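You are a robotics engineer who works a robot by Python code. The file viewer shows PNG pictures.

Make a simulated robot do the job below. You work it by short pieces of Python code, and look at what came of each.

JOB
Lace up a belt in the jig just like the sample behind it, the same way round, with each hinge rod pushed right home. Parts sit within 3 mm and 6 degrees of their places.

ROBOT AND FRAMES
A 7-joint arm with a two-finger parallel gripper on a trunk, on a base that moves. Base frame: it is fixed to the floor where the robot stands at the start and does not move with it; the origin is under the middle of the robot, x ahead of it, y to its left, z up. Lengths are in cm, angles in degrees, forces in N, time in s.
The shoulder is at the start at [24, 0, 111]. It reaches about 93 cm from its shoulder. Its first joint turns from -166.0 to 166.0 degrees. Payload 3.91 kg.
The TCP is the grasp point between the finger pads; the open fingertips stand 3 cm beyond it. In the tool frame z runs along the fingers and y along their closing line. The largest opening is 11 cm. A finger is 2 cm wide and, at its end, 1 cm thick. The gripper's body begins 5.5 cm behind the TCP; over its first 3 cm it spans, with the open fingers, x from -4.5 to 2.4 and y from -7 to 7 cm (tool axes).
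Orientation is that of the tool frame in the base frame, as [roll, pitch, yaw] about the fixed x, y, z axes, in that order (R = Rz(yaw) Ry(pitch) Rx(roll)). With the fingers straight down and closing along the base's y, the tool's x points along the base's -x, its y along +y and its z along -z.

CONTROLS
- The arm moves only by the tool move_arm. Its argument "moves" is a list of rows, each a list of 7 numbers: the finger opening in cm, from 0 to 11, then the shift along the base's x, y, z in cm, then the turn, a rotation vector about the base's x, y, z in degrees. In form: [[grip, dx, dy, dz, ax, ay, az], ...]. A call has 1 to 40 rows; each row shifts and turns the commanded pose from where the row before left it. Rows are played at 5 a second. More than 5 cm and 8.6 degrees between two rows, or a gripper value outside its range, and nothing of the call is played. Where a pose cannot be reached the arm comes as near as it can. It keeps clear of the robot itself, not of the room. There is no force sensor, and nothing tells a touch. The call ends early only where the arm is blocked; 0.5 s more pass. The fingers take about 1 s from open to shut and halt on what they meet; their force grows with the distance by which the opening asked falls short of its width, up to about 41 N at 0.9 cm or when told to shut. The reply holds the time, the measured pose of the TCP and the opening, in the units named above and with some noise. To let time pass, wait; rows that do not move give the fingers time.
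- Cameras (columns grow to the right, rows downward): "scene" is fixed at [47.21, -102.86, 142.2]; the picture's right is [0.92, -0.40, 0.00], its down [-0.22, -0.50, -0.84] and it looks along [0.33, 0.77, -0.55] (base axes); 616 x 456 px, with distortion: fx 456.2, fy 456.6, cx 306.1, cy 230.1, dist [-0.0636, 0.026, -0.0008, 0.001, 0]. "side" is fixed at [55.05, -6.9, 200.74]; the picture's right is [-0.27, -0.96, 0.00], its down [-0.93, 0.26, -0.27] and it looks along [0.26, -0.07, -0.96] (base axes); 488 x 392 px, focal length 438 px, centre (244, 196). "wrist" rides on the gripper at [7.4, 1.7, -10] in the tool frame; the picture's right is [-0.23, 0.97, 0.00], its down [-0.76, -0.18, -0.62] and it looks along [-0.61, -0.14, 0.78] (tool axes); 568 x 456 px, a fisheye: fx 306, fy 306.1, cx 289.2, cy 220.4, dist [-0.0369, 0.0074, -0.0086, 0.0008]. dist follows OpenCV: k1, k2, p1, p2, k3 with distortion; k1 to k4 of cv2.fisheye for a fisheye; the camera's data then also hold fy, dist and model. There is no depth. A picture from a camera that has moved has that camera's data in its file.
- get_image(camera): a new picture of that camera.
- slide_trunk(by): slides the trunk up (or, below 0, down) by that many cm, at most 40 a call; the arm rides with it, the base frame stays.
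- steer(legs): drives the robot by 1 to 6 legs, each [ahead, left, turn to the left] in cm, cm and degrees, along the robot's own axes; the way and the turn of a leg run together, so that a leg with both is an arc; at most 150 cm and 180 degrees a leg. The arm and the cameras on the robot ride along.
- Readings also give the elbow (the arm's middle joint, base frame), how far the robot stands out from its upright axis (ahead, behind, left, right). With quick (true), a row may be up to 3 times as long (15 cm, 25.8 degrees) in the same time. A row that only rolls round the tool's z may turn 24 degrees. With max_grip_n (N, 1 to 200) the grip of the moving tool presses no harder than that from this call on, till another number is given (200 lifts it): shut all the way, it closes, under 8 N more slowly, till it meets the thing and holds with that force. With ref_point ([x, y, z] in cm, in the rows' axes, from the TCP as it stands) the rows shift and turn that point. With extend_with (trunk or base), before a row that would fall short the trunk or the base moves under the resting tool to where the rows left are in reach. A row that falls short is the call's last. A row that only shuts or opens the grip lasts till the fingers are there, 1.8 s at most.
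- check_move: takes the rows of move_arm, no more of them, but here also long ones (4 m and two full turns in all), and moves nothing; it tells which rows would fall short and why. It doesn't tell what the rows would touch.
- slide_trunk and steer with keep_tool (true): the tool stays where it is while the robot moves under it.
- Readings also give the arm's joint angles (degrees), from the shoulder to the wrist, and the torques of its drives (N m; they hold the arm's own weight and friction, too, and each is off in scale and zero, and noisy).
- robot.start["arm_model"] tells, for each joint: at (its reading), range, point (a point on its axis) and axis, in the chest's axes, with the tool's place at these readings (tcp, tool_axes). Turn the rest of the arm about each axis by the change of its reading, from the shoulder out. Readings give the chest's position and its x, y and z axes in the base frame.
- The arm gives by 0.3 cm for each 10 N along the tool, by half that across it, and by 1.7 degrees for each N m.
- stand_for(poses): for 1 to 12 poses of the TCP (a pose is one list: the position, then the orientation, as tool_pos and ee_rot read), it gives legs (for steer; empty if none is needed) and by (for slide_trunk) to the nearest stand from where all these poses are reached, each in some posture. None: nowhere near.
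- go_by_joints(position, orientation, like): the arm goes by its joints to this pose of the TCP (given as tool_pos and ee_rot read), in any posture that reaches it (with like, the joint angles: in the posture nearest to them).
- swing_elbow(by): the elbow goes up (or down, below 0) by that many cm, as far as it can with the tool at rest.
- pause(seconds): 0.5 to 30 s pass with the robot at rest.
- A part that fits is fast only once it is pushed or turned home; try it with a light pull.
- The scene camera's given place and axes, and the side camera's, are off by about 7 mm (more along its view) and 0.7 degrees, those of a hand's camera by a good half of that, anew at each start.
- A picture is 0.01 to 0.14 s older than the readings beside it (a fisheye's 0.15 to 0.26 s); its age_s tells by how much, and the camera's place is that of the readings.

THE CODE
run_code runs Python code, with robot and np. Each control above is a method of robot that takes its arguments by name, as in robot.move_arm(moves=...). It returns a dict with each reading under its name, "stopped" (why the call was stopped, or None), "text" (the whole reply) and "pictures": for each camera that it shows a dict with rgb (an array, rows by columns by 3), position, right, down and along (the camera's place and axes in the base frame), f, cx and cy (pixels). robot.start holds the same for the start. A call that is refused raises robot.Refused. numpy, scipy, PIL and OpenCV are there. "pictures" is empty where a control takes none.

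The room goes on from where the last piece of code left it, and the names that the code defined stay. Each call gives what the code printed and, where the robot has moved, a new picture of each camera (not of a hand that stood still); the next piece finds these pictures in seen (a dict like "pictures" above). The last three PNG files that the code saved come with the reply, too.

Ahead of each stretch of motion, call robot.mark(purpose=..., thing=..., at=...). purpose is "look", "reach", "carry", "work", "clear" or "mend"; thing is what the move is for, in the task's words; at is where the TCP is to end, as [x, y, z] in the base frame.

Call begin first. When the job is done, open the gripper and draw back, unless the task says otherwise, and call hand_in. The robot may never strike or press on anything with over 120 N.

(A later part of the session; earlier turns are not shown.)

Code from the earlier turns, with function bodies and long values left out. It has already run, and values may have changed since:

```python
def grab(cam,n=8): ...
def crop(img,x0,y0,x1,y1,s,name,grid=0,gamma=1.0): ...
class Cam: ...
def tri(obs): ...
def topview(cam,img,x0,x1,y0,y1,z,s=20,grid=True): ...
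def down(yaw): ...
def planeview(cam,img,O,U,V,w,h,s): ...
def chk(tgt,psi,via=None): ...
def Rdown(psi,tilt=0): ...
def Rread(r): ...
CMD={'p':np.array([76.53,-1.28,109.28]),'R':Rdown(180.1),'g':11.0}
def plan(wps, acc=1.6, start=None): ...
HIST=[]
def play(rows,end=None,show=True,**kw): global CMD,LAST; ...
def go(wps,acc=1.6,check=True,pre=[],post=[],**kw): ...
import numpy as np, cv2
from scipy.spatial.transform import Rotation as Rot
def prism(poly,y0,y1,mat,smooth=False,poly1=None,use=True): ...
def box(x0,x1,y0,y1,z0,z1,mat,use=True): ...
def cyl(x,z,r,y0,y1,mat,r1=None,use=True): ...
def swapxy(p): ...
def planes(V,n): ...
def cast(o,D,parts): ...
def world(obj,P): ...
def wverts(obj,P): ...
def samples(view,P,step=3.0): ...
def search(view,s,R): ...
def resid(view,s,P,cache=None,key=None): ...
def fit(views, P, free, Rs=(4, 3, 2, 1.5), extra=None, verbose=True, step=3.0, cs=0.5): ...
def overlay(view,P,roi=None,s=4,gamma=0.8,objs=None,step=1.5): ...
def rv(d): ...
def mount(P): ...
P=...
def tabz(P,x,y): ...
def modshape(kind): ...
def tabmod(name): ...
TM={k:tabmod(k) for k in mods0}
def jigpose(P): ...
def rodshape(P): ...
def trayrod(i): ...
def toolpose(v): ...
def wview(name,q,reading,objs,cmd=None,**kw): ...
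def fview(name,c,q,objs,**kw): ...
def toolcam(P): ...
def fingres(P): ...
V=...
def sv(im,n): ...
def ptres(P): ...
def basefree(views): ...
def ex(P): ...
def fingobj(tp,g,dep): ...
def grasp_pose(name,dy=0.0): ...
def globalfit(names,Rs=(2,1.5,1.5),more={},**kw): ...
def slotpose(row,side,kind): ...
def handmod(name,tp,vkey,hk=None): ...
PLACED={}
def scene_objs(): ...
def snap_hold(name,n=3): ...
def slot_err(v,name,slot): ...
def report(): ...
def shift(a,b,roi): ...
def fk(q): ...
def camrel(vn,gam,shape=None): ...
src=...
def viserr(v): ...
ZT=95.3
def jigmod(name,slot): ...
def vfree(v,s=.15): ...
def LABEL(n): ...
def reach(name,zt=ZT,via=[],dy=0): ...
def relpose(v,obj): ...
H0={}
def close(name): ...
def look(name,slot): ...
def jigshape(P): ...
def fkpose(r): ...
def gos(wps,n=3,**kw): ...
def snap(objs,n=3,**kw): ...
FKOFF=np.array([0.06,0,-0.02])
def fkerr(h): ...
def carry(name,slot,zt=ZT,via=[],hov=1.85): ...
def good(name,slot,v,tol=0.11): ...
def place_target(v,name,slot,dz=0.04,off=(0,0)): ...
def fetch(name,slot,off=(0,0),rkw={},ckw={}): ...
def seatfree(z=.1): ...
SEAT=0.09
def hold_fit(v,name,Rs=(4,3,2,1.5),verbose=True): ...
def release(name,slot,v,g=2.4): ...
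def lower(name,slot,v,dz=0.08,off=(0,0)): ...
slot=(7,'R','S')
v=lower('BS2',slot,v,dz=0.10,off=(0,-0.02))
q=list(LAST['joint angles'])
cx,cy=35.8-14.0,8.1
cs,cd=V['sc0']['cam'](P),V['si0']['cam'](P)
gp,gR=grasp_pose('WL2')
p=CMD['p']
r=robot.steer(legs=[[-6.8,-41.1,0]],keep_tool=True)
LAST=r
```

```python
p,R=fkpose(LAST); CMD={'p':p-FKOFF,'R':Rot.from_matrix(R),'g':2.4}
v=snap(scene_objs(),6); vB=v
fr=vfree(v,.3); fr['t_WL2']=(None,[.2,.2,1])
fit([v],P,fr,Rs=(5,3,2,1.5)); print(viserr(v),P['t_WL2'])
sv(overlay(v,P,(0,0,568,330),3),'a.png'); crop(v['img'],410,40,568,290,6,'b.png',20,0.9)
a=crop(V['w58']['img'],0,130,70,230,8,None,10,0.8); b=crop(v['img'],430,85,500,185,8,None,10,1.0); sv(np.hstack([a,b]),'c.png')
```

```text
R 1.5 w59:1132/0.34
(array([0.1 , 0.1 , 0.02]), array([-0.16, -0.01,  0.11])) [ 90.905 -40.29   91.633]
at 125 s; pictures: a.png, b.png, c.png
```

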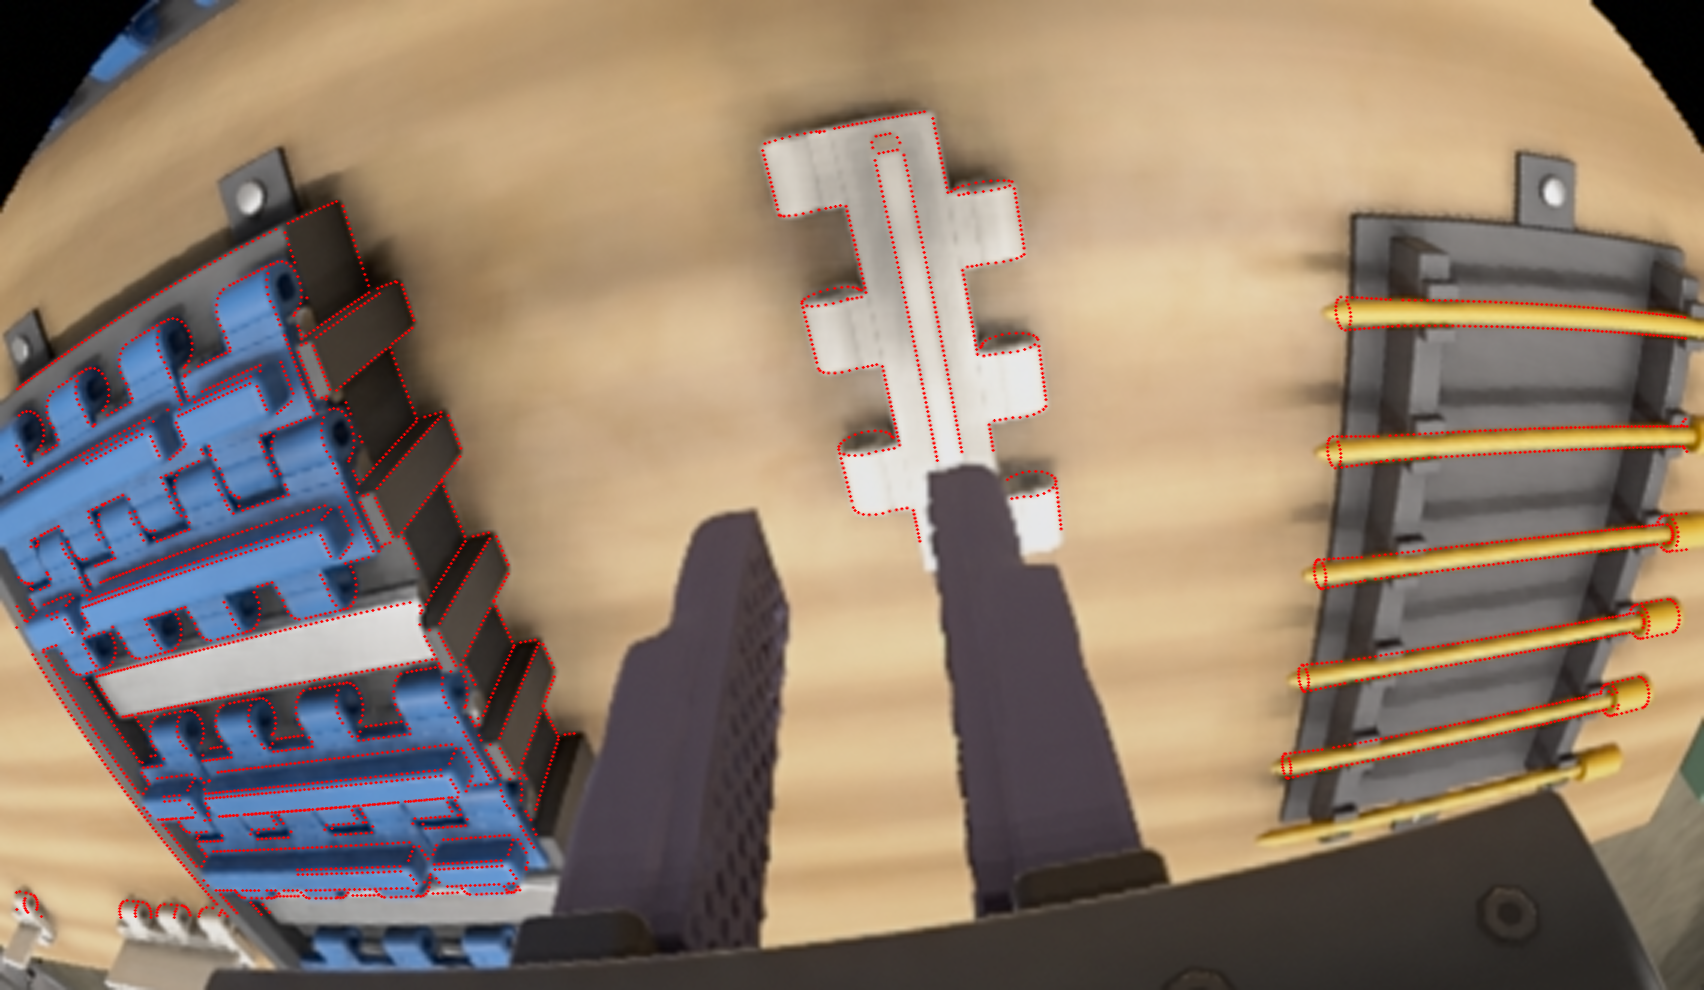

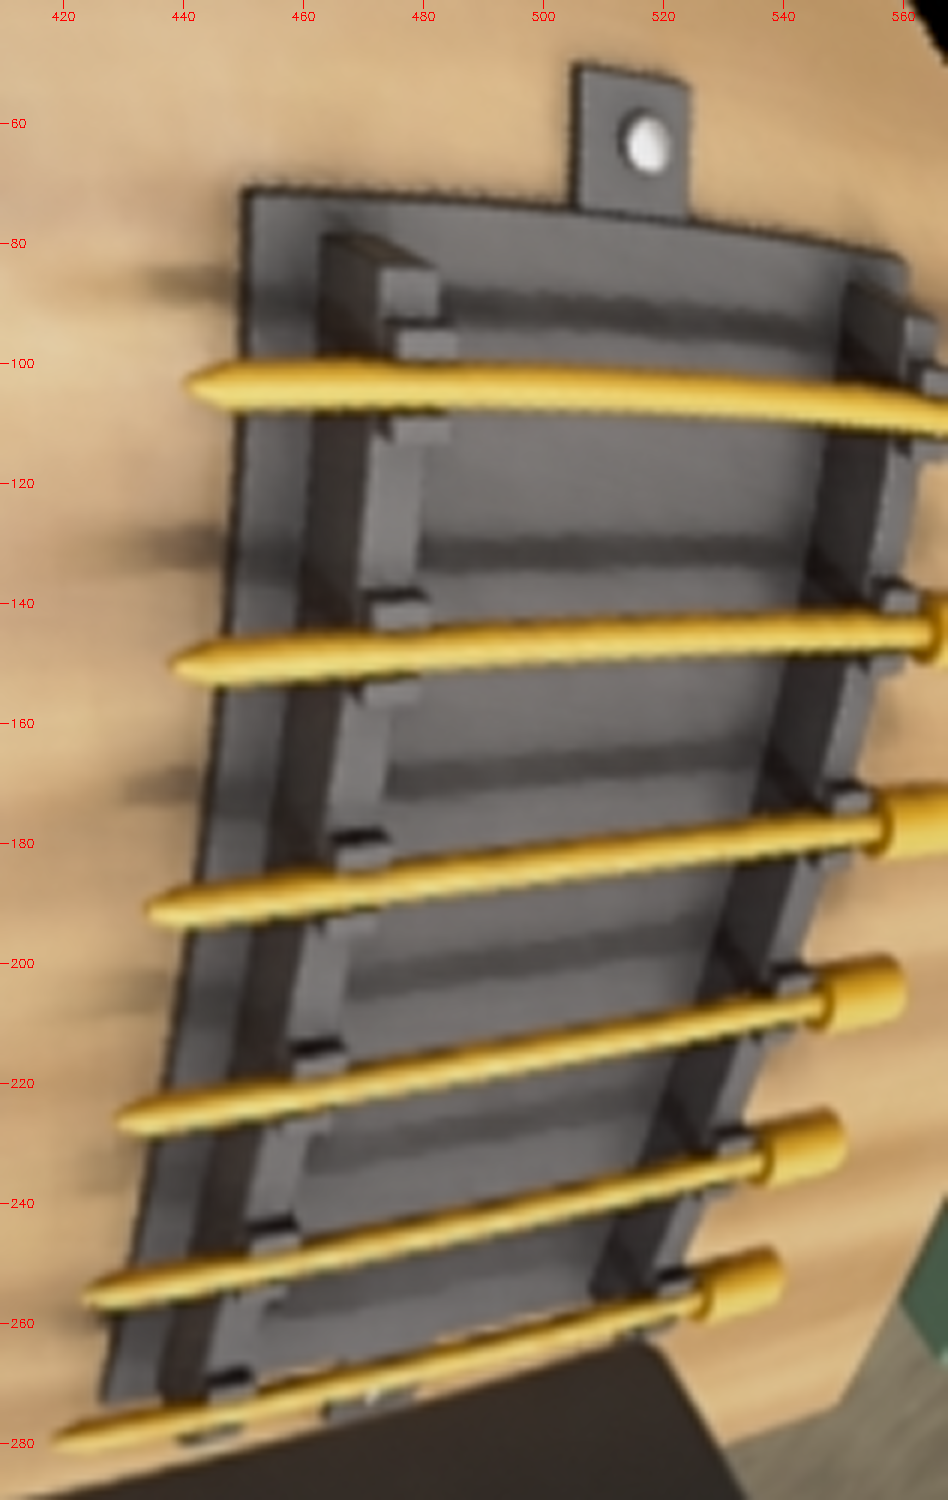

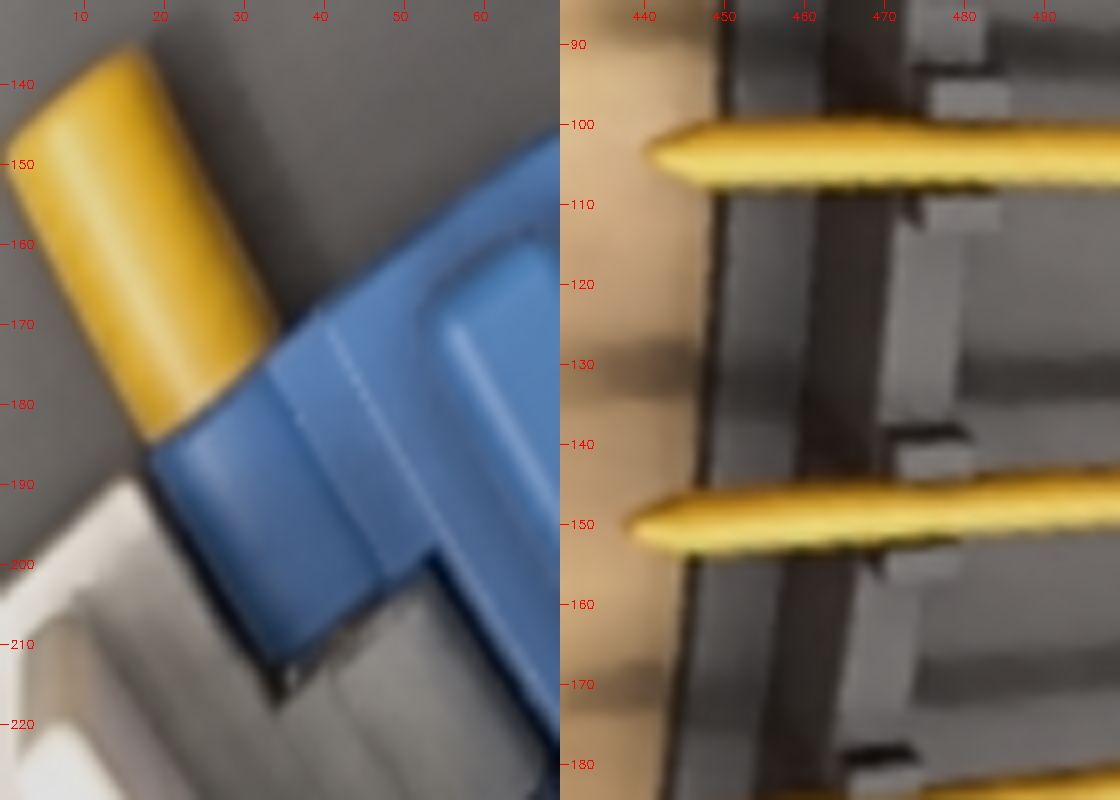

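```python
ev=viserr(vB); CMD['p']=CMD['p']+ev[0]*0.8; CMD['R']=Rot.from_rotvec(np.radians(ev[1]*0.5))*CMD['R']
name='WL2'; gp,gR=grasp_pose(name)
gos([dict(p=gp+[0,0,3.5],R=gR,r=1.5),dict(p=gp,v=1.2)],n=2)
v=snap(scene_objs()); fr=vfree(v,.15); fr['t_'+name]=(None,[.1,.1,1]); fit([v],P,fr,Rs=(5,3,2,1.5))
h=relpose(v,TM[name]); print('before closing',h,viserr(v),fkerr(HIST[-1]))
sv(overlay(v,P,(0,0,568,330),3),'a.png')
assert abs(h[0])<0.4 and abs(h[1])<0.4 and abs(h[2]+4.34)<0.3
vg=close(name); slot=(5,'L','L')
v=carry(name,slot,zt=96.8)
sv(overlay(v,P,(0,0,568,330),3),'b.png')
```

```text
t 126.3 rows 8 cmd [ 90.905 -40.29   87.872] err [-0.075 -0.08   0.078] rot [-0.003  0.1    0.267] grip 2.35 stopped None J [-36.5, 104.0, 106.5, 98.4, 77.8, 72.1, -59.2] Tq [0.06, 18.23, -9.35, -1.15, 0.18, 0.11, -0.08]
R 1.5 w60:637/0.25
before closing [ 0.147 -0.014 -4.368 -0.191 -0.137 -0.31 ] (array([ 0.  , -0.1 ,  0.04]), array([-0.14,  0.19,  0.24])) (array([-0.06, -0.06,  0.1 ]), array([-0.04,  0.12,  0.33]))
R 1.5 w61:599/0.56
grip 0.48 in hand [ 0.029 -0.024 -4.386 -0.193 -0.136 -0.291]
t 131.6 rows 22 cmd [ 87.413 -16.217  92.805] err [-0.203 -0.113 -0.145] rot [-0.102 -0.199 -0.045] grip 0.48 stopped None J [-68.6, 100.1, 95.0, 102.9, 81.2, 82.8, 57.8] Tq [0.4, 16.6, -9.48, -1.02, 0.14, 0.02, -0.05]
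R 1.5 w62:1280/0.32
  in hand [ 0.008 -0.001 -4.388 -0.287 -0.146 -0.001] slot err [-0.217 -0.066  1.73 ] [-0.253 -0.234  0.193] vis [-0.2  -0.09 -0.12] [ 0.03 -0.06 -0.1 ] fk [-0.21  0.02 -0.08] [-0.09 -0.11  0.01]
at 132 s; pictures: scene, wrist, side, a.png, b.png
```

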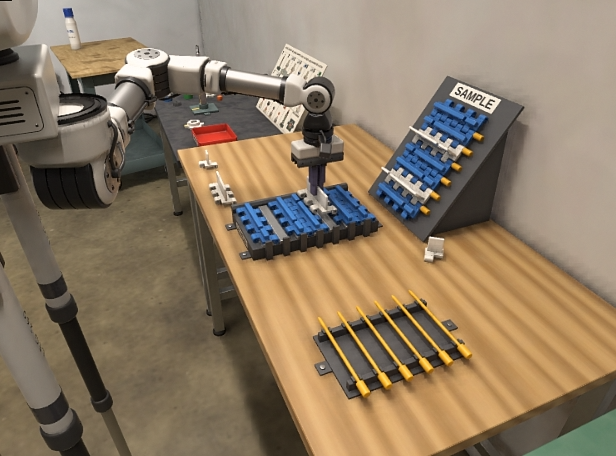

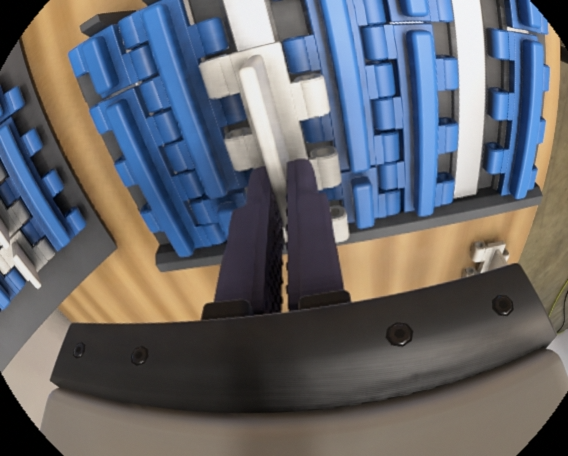

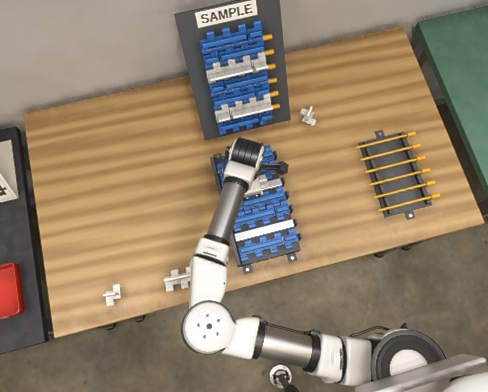

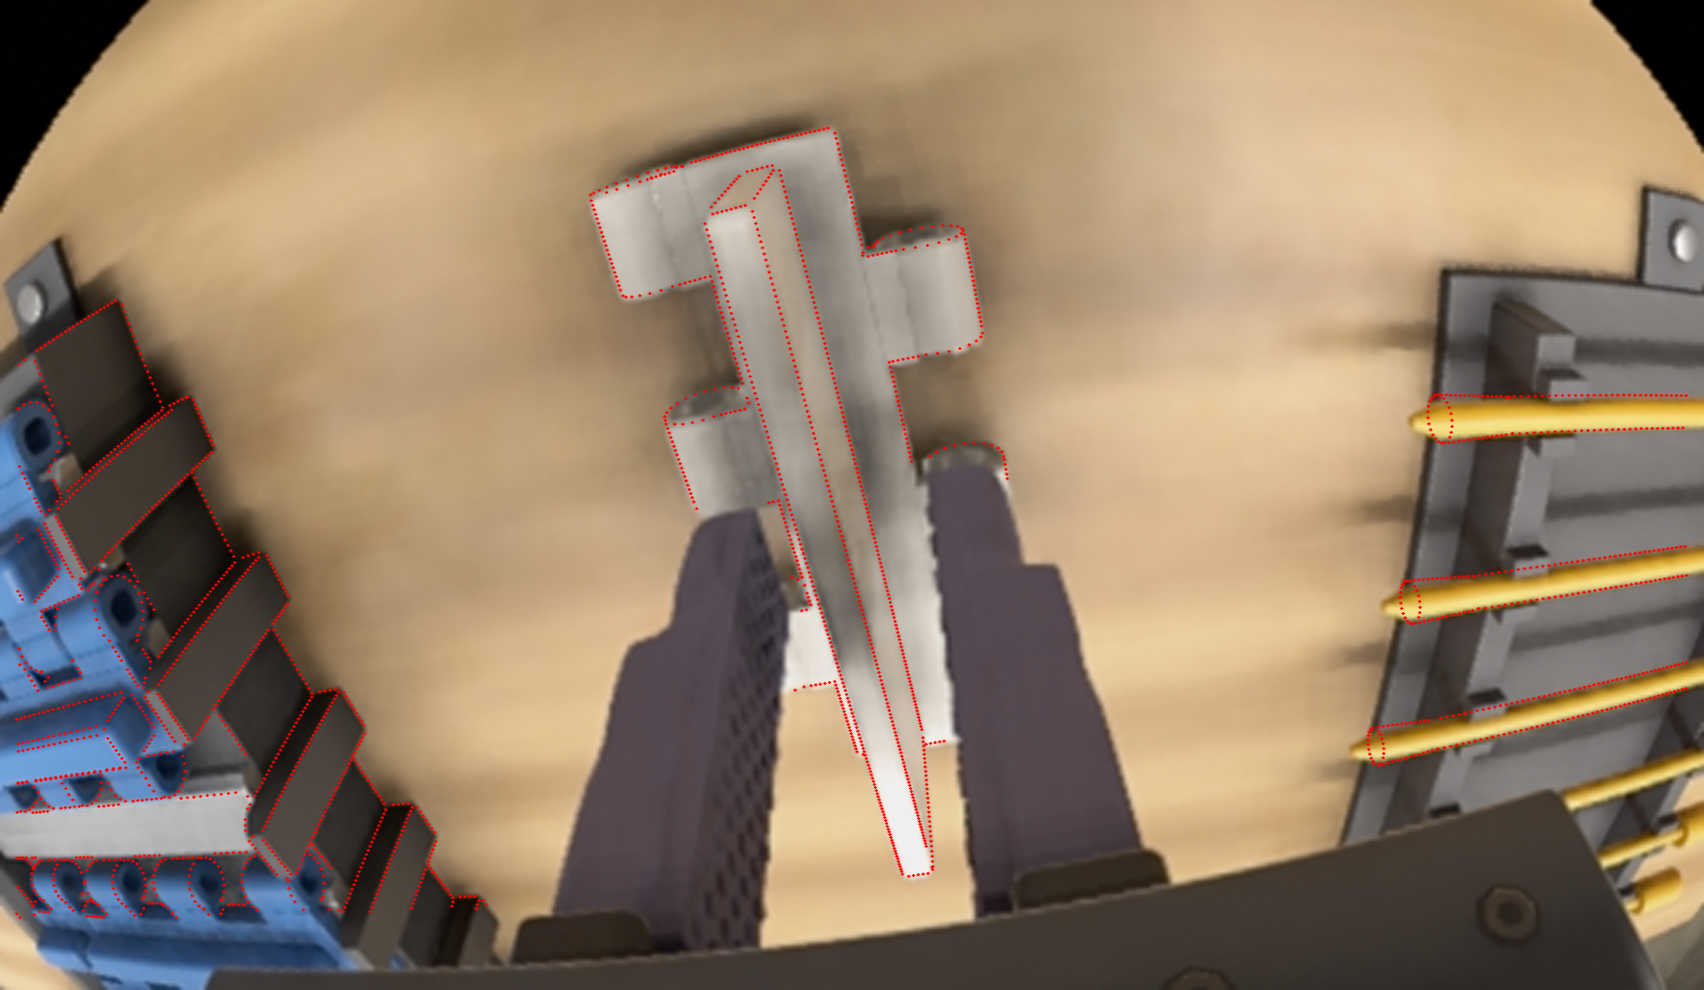

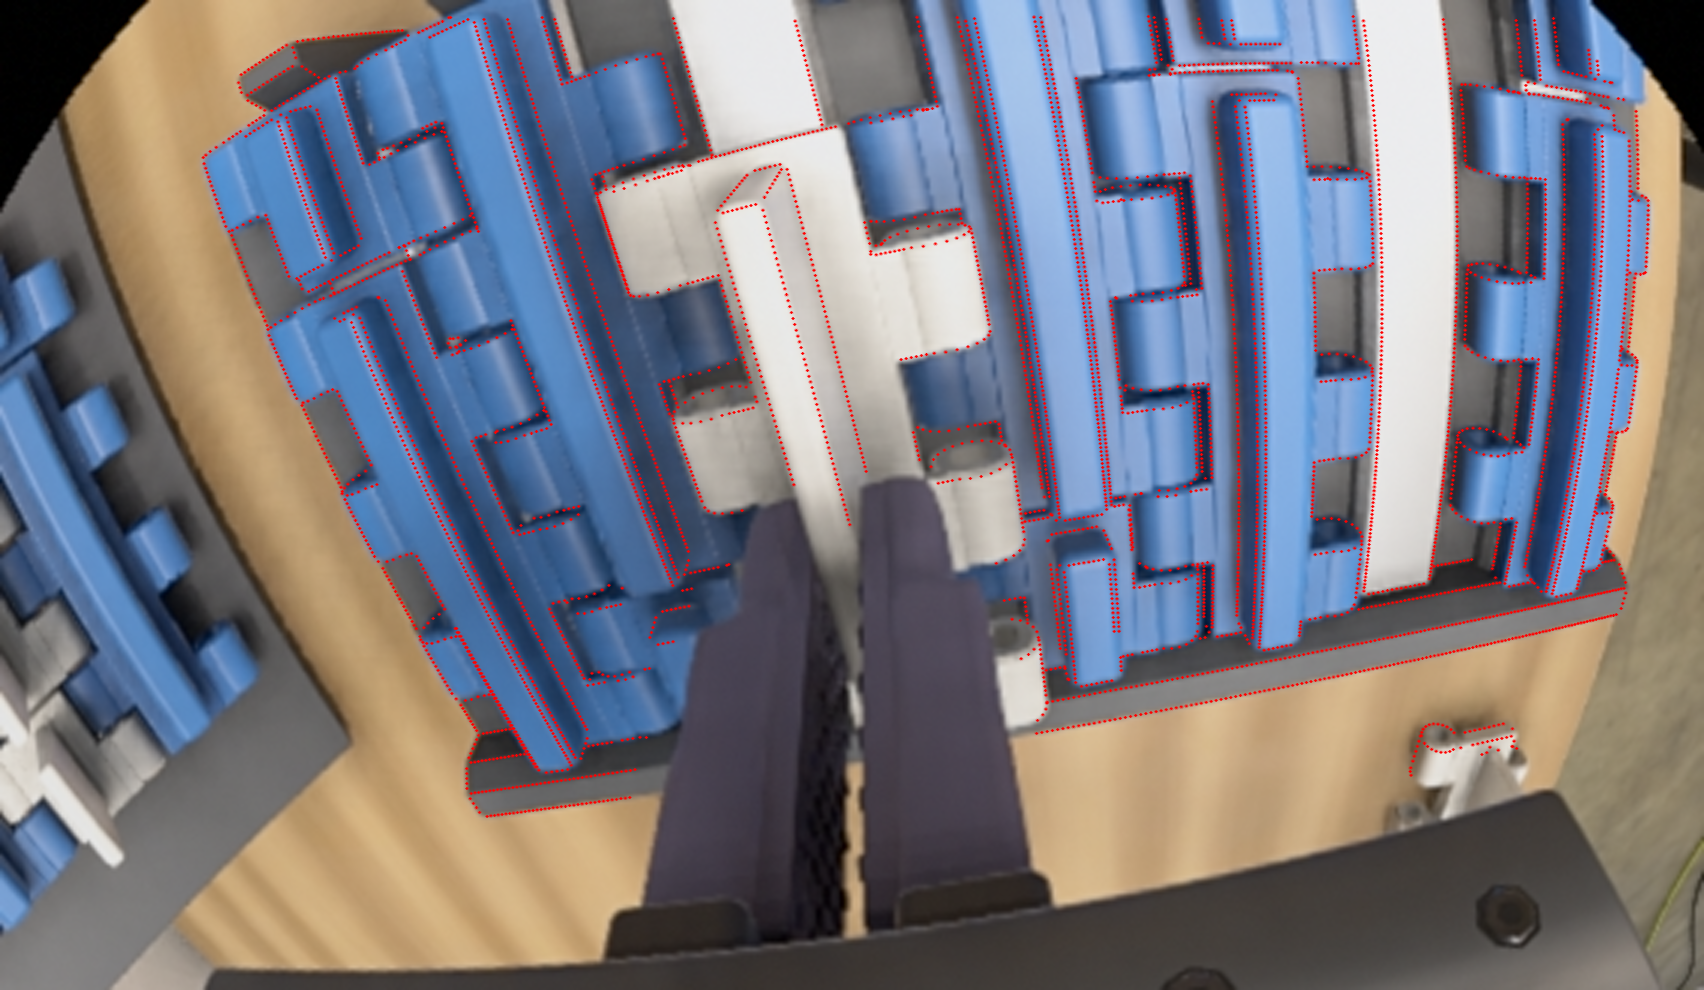

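```python
OFFE=np.array([-0.08,-0.08])
def lower(name,slot,v,dz=0.08,off=(0,0)):
    tp_,tR=place_target(v,name,slot,dz=SEAT+dz,off=off); d=CMD['p'][2]-tp_[2]
    if d>1:
        e=viserr(v)[0][:2]; tp_=tp_+np.r_[(e-OFFE)*[0.35,0.5],0]
        gos([dict(p=tp_+[0,0,d-0.3],R=tR,r=0.15,v=0.6),dict(p=tp_,v=0.55)],acc=0.7)
    else: gos([dict(p=tp_,R=tR)],check=False)
    return look(name,slot)
v=lower(name,slot,v,off=(0,0.02)); print(good(name,slot,v)); sv(overlay(v,P,(0,0,568,330),3),'a.png')
```

```text
t 133.1 rows 7 cmd [ 87.588 -16.139  91.154] err [-0.068 -0.161 -0.104] rot [-0.102 -0.199 -0.045] grip 0.48 stopped None J [-68.1, 98.9, 96.5, 102.5, 82.6, 81.7, 57.8] Tq [0.1, 17.57, -9.66, -0.84, 0.14, 0.14, -0.06]
R 1.5 w63:1286/0.29
  in hand [ 0.021  0.016 -4.375 -0.282 -0.107 -0.047] slot err [0.039 0.029 0.046] [-0.238 -0.131  0.167] vis [-0.13 -0.09 -0.16] [ 0.04  0.   -0.08] fk [-0.19 -0.04 -0.06] [-0.09 -0.06 -0.04]
True
at 133 s; pictures: scene, wrist, side, a.png
```

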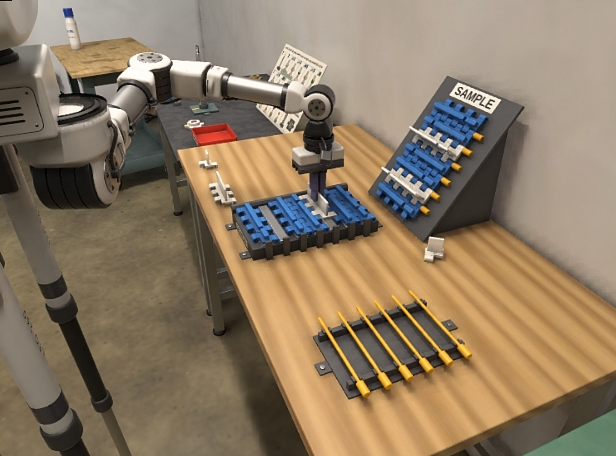

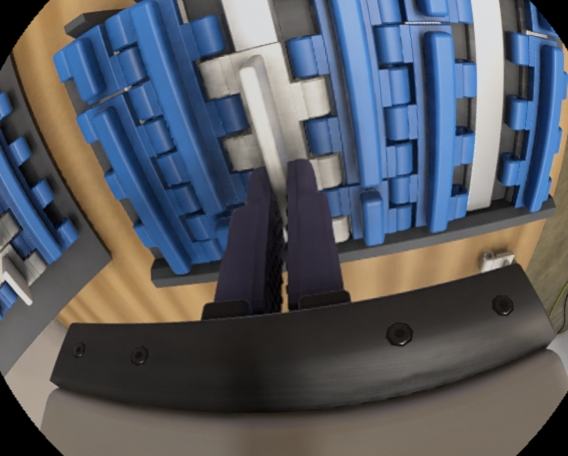

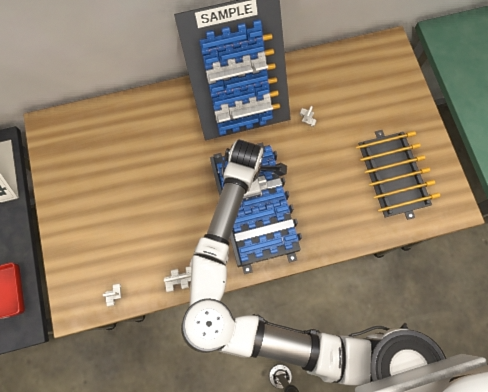

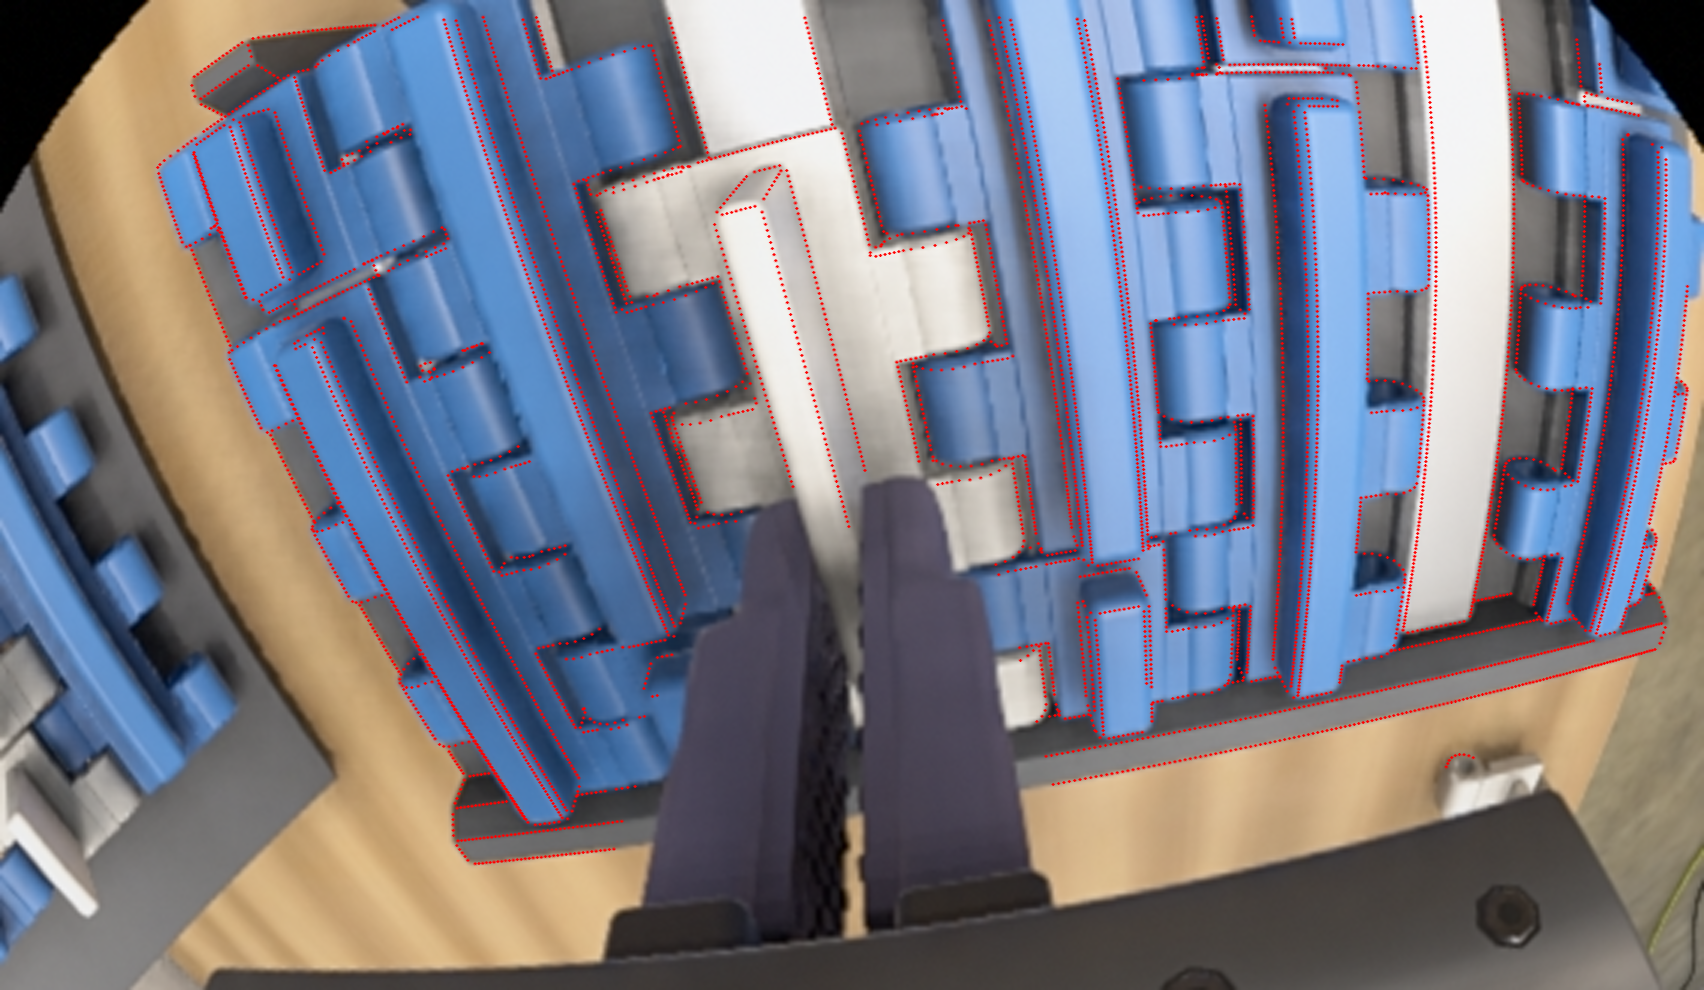

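```python
OFFE=np.array([-0.09,-0.09])
w=release('WL2',slot,v)
def reach(name,zt=ZT,via=[],dy=0):
    gp,gR=grasp_pose(name,dy); p=CMD['p']
    robot.mark(purpose='reach',thing=LABEL(name),at=[float(x) for x in gp])
    gos([dict(p=[p[0],p[1],zt-1],r=2.5)]+via+[dict(p=[gp[0],gp[1],min(zt-1,gp[2]+7.5)],R=gR,r=3.5),dict(p=gp+[0,0,2.5],thru=True),dict(p=gp,v=1.3)],n=1)
    v=snap(scene_objs()); fr=vfree(v,.12); fr['t_'+name]=(None,[.15,.15,2]); fit([v],P,fr,Rs=(5,3,2,1.5))
    h=relpose(v,TM[name]); print('before closing',h,*viserr(v),*fkerr(HIST[-1])); return v,h
name='WS2'; v,h=reach(name,zt=97)
sv(overlay(v,P,(0,0,568,330),3),'a.png')
```

```text
R 1.5 w64:1276/0.31
rests WL2 [ 0.028  0.024 -0.027 -0.361  0.009  0.258]
t 137.0 rows 14 cmd [104.872 -40.     87.866] err [ 0.058 -0.     0.054] rot [0.342 0.114 0.025] grip 2.37 stopped None J [-20.8, 94.6, 103.1, 59.0, 79.4, 81.5, 1.6] Tq [-0.03, 23.26, -8.19, -1.04, 0.15, 0.02, -0.07]
R 1.5 w65:89/0.37
before closing [ 0.08   0.115 -4.284 -0.265  0.144 -0.235] [-0.02 -0.06 -0.05] [0.28 0.12 0.09] [-0.07  0.06 -0.  ] [0.3  0.1  0.12]
at 137 s; pictures: scene, wrist, side, a.png
```

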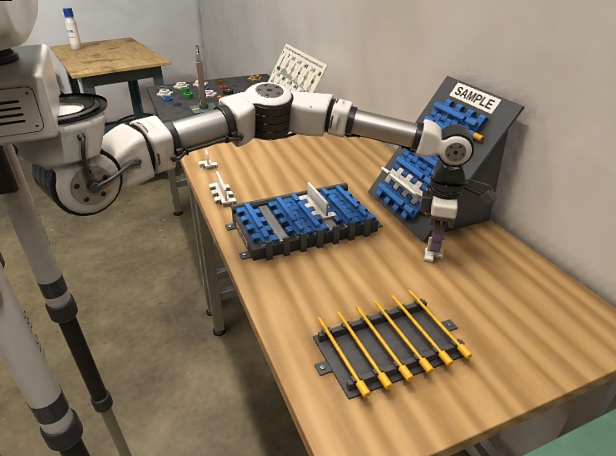

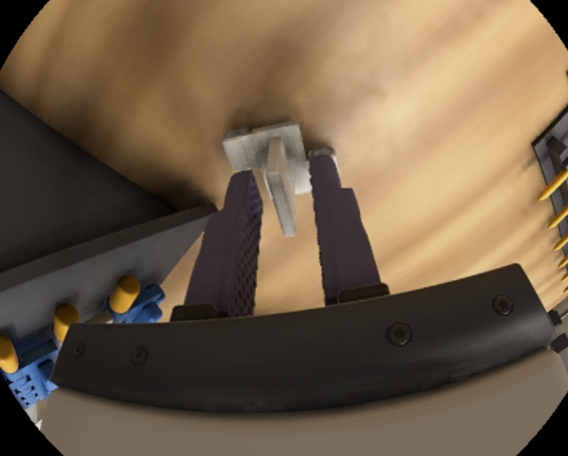

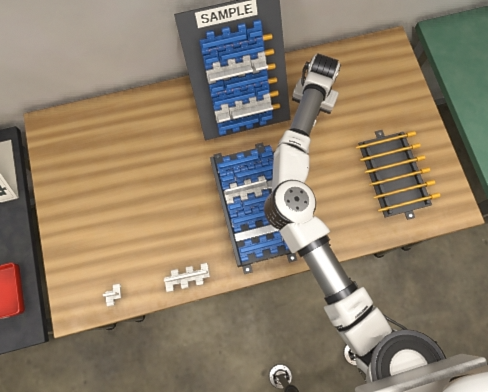

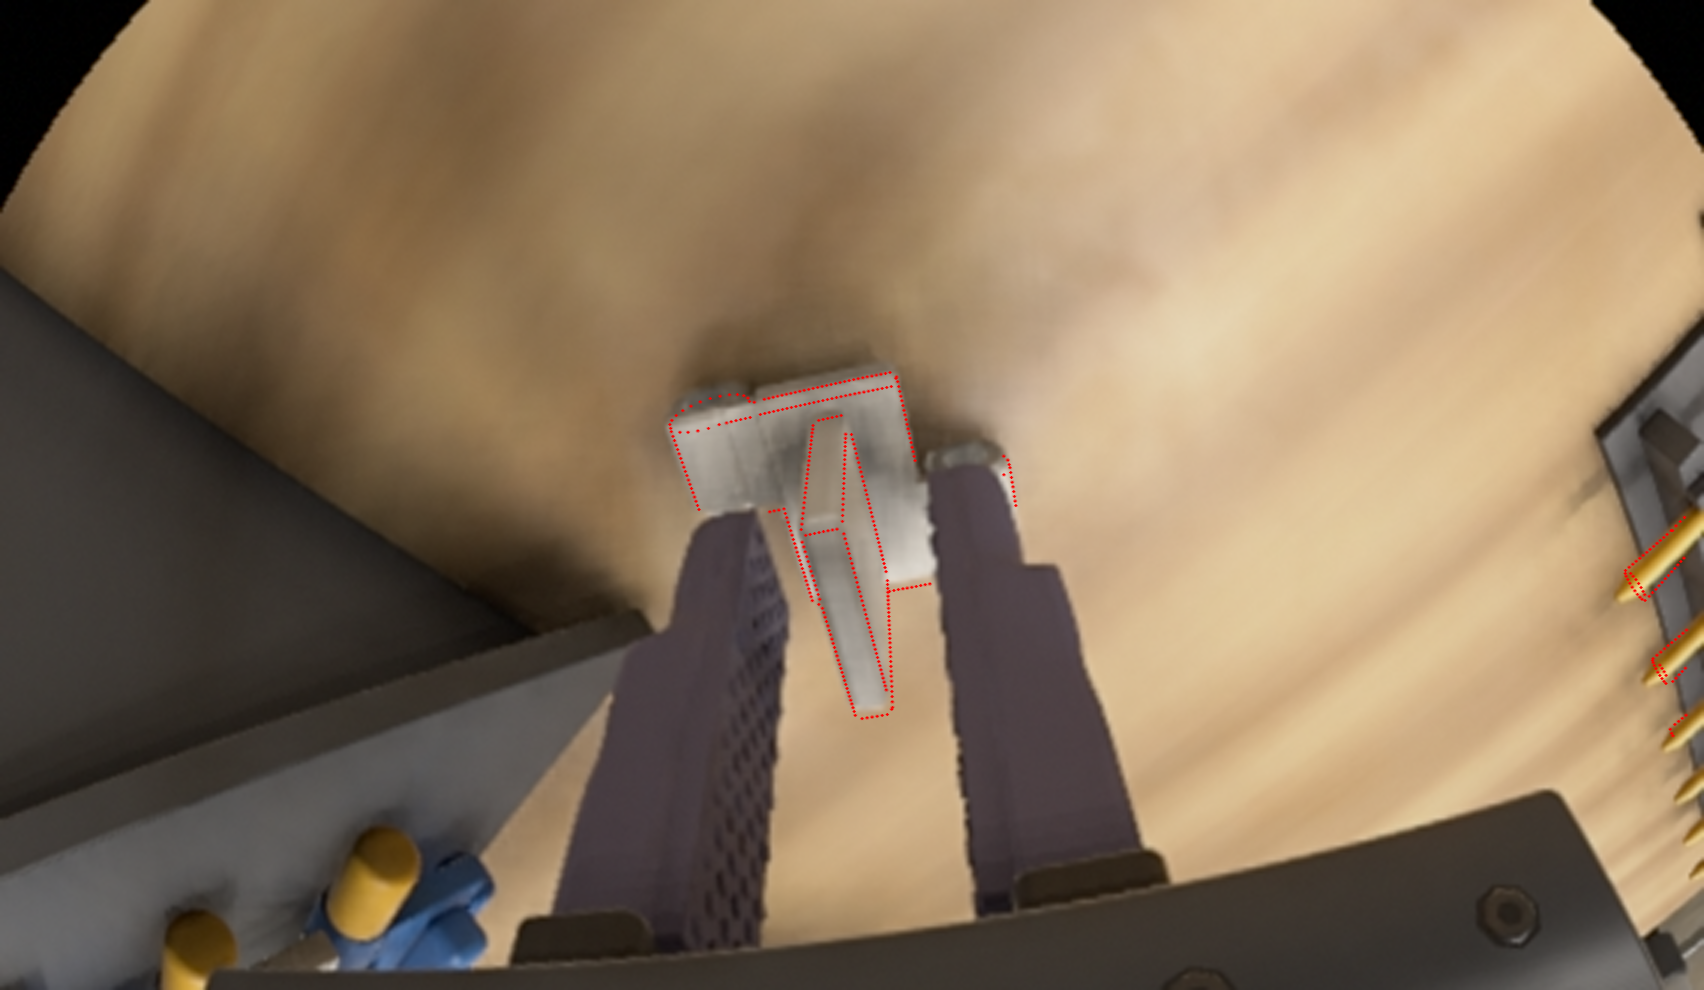

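```python
src=src.replace("    pk=(sc[:,1:-1]","""    ww=((s['ma']=='white')&(s['mb']=='wood')).astype(float)-((s['ma']=='wood')&(s['mb']=='white'))
    lr=150*np.log((np.maximum(pr[...,2],0)+8)/(np.maximum(pr[...,0],0)+8)); dl=lr[:,4:]-lr[:,:-4]
    sc=np.where((ww!=0)[:,None],ww[:,None]*dl,sc)
    yw=((s['ma']=='yel')&(s['mb']=='wood')).astype(float)-((s['ma']=='wood')&(s['mb']=='yel'))
    ly=120*np.log((np.maximum(pr[...,1],0)+15)/(np.maximum(pr[...,2],0)+15)); dy=ly[:,4:]-ly[:,:-4]
    if view['name'][0]=='w': sc=np.where((yw!=0)[:,None],yw[:,None]*dy,sc)
    pk=(sc[:,1:-1]""")
open('eng.py','w').write(src); exec(src)
P['rs']=np.array([0.3,0.6,15.75,2.3,0.7,0.09])
vs=[V[n] for n in ['w0','w1','w59','w60','sc0','si0']]
fr={'tray':(None,[1,1,1,2,.1,.2,.1]),'rs':(None,[.05,.05,.3,.3,.2,.03])}
for n in ['w59','w60']: fr.update(vfree(V[n],.12))
for i in range(6): fr['tr%d'%i]=(np.zeros(5),[.03,.05,0,0,.1])
sd=fit(vs,P,fr,Rs=(3,2,1.5,1.5),step=2.5)
print(P['tray'],sd['tray'],P['rs'],sd['rs'],[P['tr%d'%i].round(2).tolist() for i in range(6)])
fr=vfree(v,.12); fr['t_'+name]=(None,[.3,.3,2]); fit([v],P,fr,Rs=(5,3,2,1.5))
h=relpose(v,TM[name]); print('before closing',h,*viserr(v),*fkerr(HIST[-1]))
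sv(overlay(v,P,(200,100,360,250),6),'a.png'); sv(overlay(V['w59'],P,(410,70,568,290),6),'b.png')
```

```text
R 1.5 w0:1078/0.27 w1:1817/0.28 w59:1399/0.22 w60:790/0.30 sc0:982/0.16 si0:997/0.24
R 1.5 w0:1077/0.27 w1:1807/0.28 w59:1402/0.22 w60:775/0.27 sc0:986/0.16 si0:998/0.24
[ 81.761 -65.301  85.496  -0.755   3.792  -0.222   0.101] [0.021 0.059 0.027 0.084 0.009 0.094 0.079] [ 0.325  0.624 15.769  2.013  0.706  0.094] [0.004 0.018 0.111 0.08  0.133 0.028] [[-0.0, 0.0, 0.0, 0.0, -0.0], [0.0, 0.0, 0.0, 0.0, -0.0], [-0.0, 0.0, 0.0, 0.0, 0.0], [0.0, -0.0, 0.0, 0.0, 0.0], [-0.0, -0.0, 0.0, 0.0, -0.0], [0.0, -0.0, 0.0, 0.0, 0.0]]
R 1.5 w65:122/0.28
before closing [ 0.065 -0.084 -4.336 -0.27   0.169 -1.142] [-0.06 -0.02  0.  ] [0.3  0.11 0.11] [-0.07  0.06 -0.  ] [0.3  0.1  0.12]
at 137 s; pictures: a.png, b.png
```

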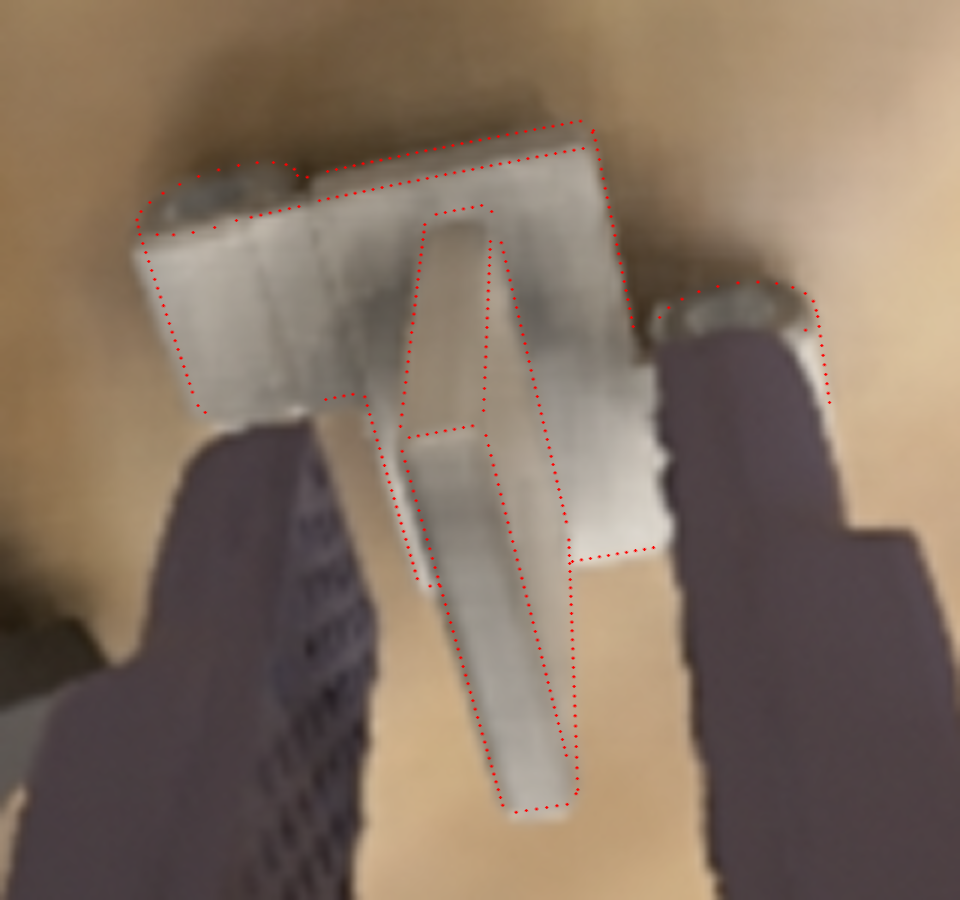

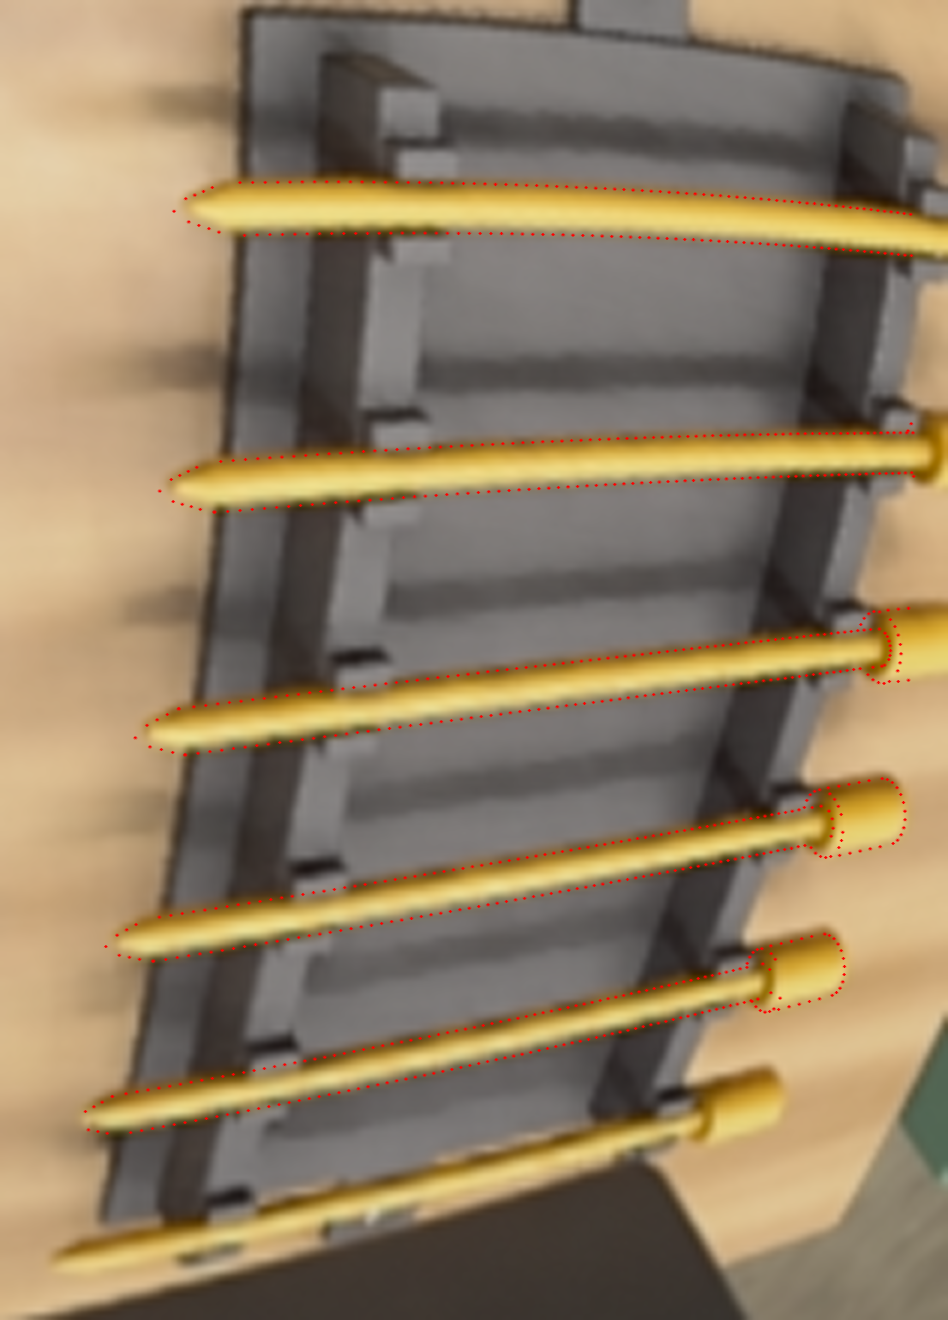

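```python
vg=close(name); H0[name][1]+=0.06; H0[name][5]=0; P['h_'+name]=H0[name].copy()
def hold_fit(v,name,Rs=(4,3,2,1.5),verbose=True):
    fr=vfree(v); fr['h_'+name]=(H0[name],[.04,.1,.03,.4,.3,.4])
    return fit([v],P,fr,Rs=Rs,verbose=verbose)
slot=(5,'R','S'); v=carry(name,slot,zt=96.8)
sv(overlay(v,P,(150,60,420,260),6),'a.png')
```

```text
R 1.5 w66:89/0.43
grip 0.46 in hand [-0.032 -0.083 -4.319 -0.268  0.175 -0.751]
t 141.2 rows 17 cmd [ 87.371 -24.217  92.737] err [ 0.069 -0.033  0.173] rot [ 0.098 -0.201  0.146] grip 0.46 stopped None J [-61.3, 100.8, 94.7, 106.7, 81.1, 82.4, 46.9] Tq [0.25, 16.53, -9.62, -0.74, 0.1, 0.14, -0.12]
R 1.5 w67:989/0.22
  in hand [ 0.    -0.079 -4.32  -0.292  0.18  -0.091] slot err [ 0.043 -0.165  1.905] [-0.228  0.047 -0.019] vis [ 0.   -0.11  0.06] [ 0.06 -0.11  0.07] fk [-0.02 -0.08  0.17] [ 0.07 -0.17  0.13]
at 141 s; pictures: scene, wrist, side, a.png
```

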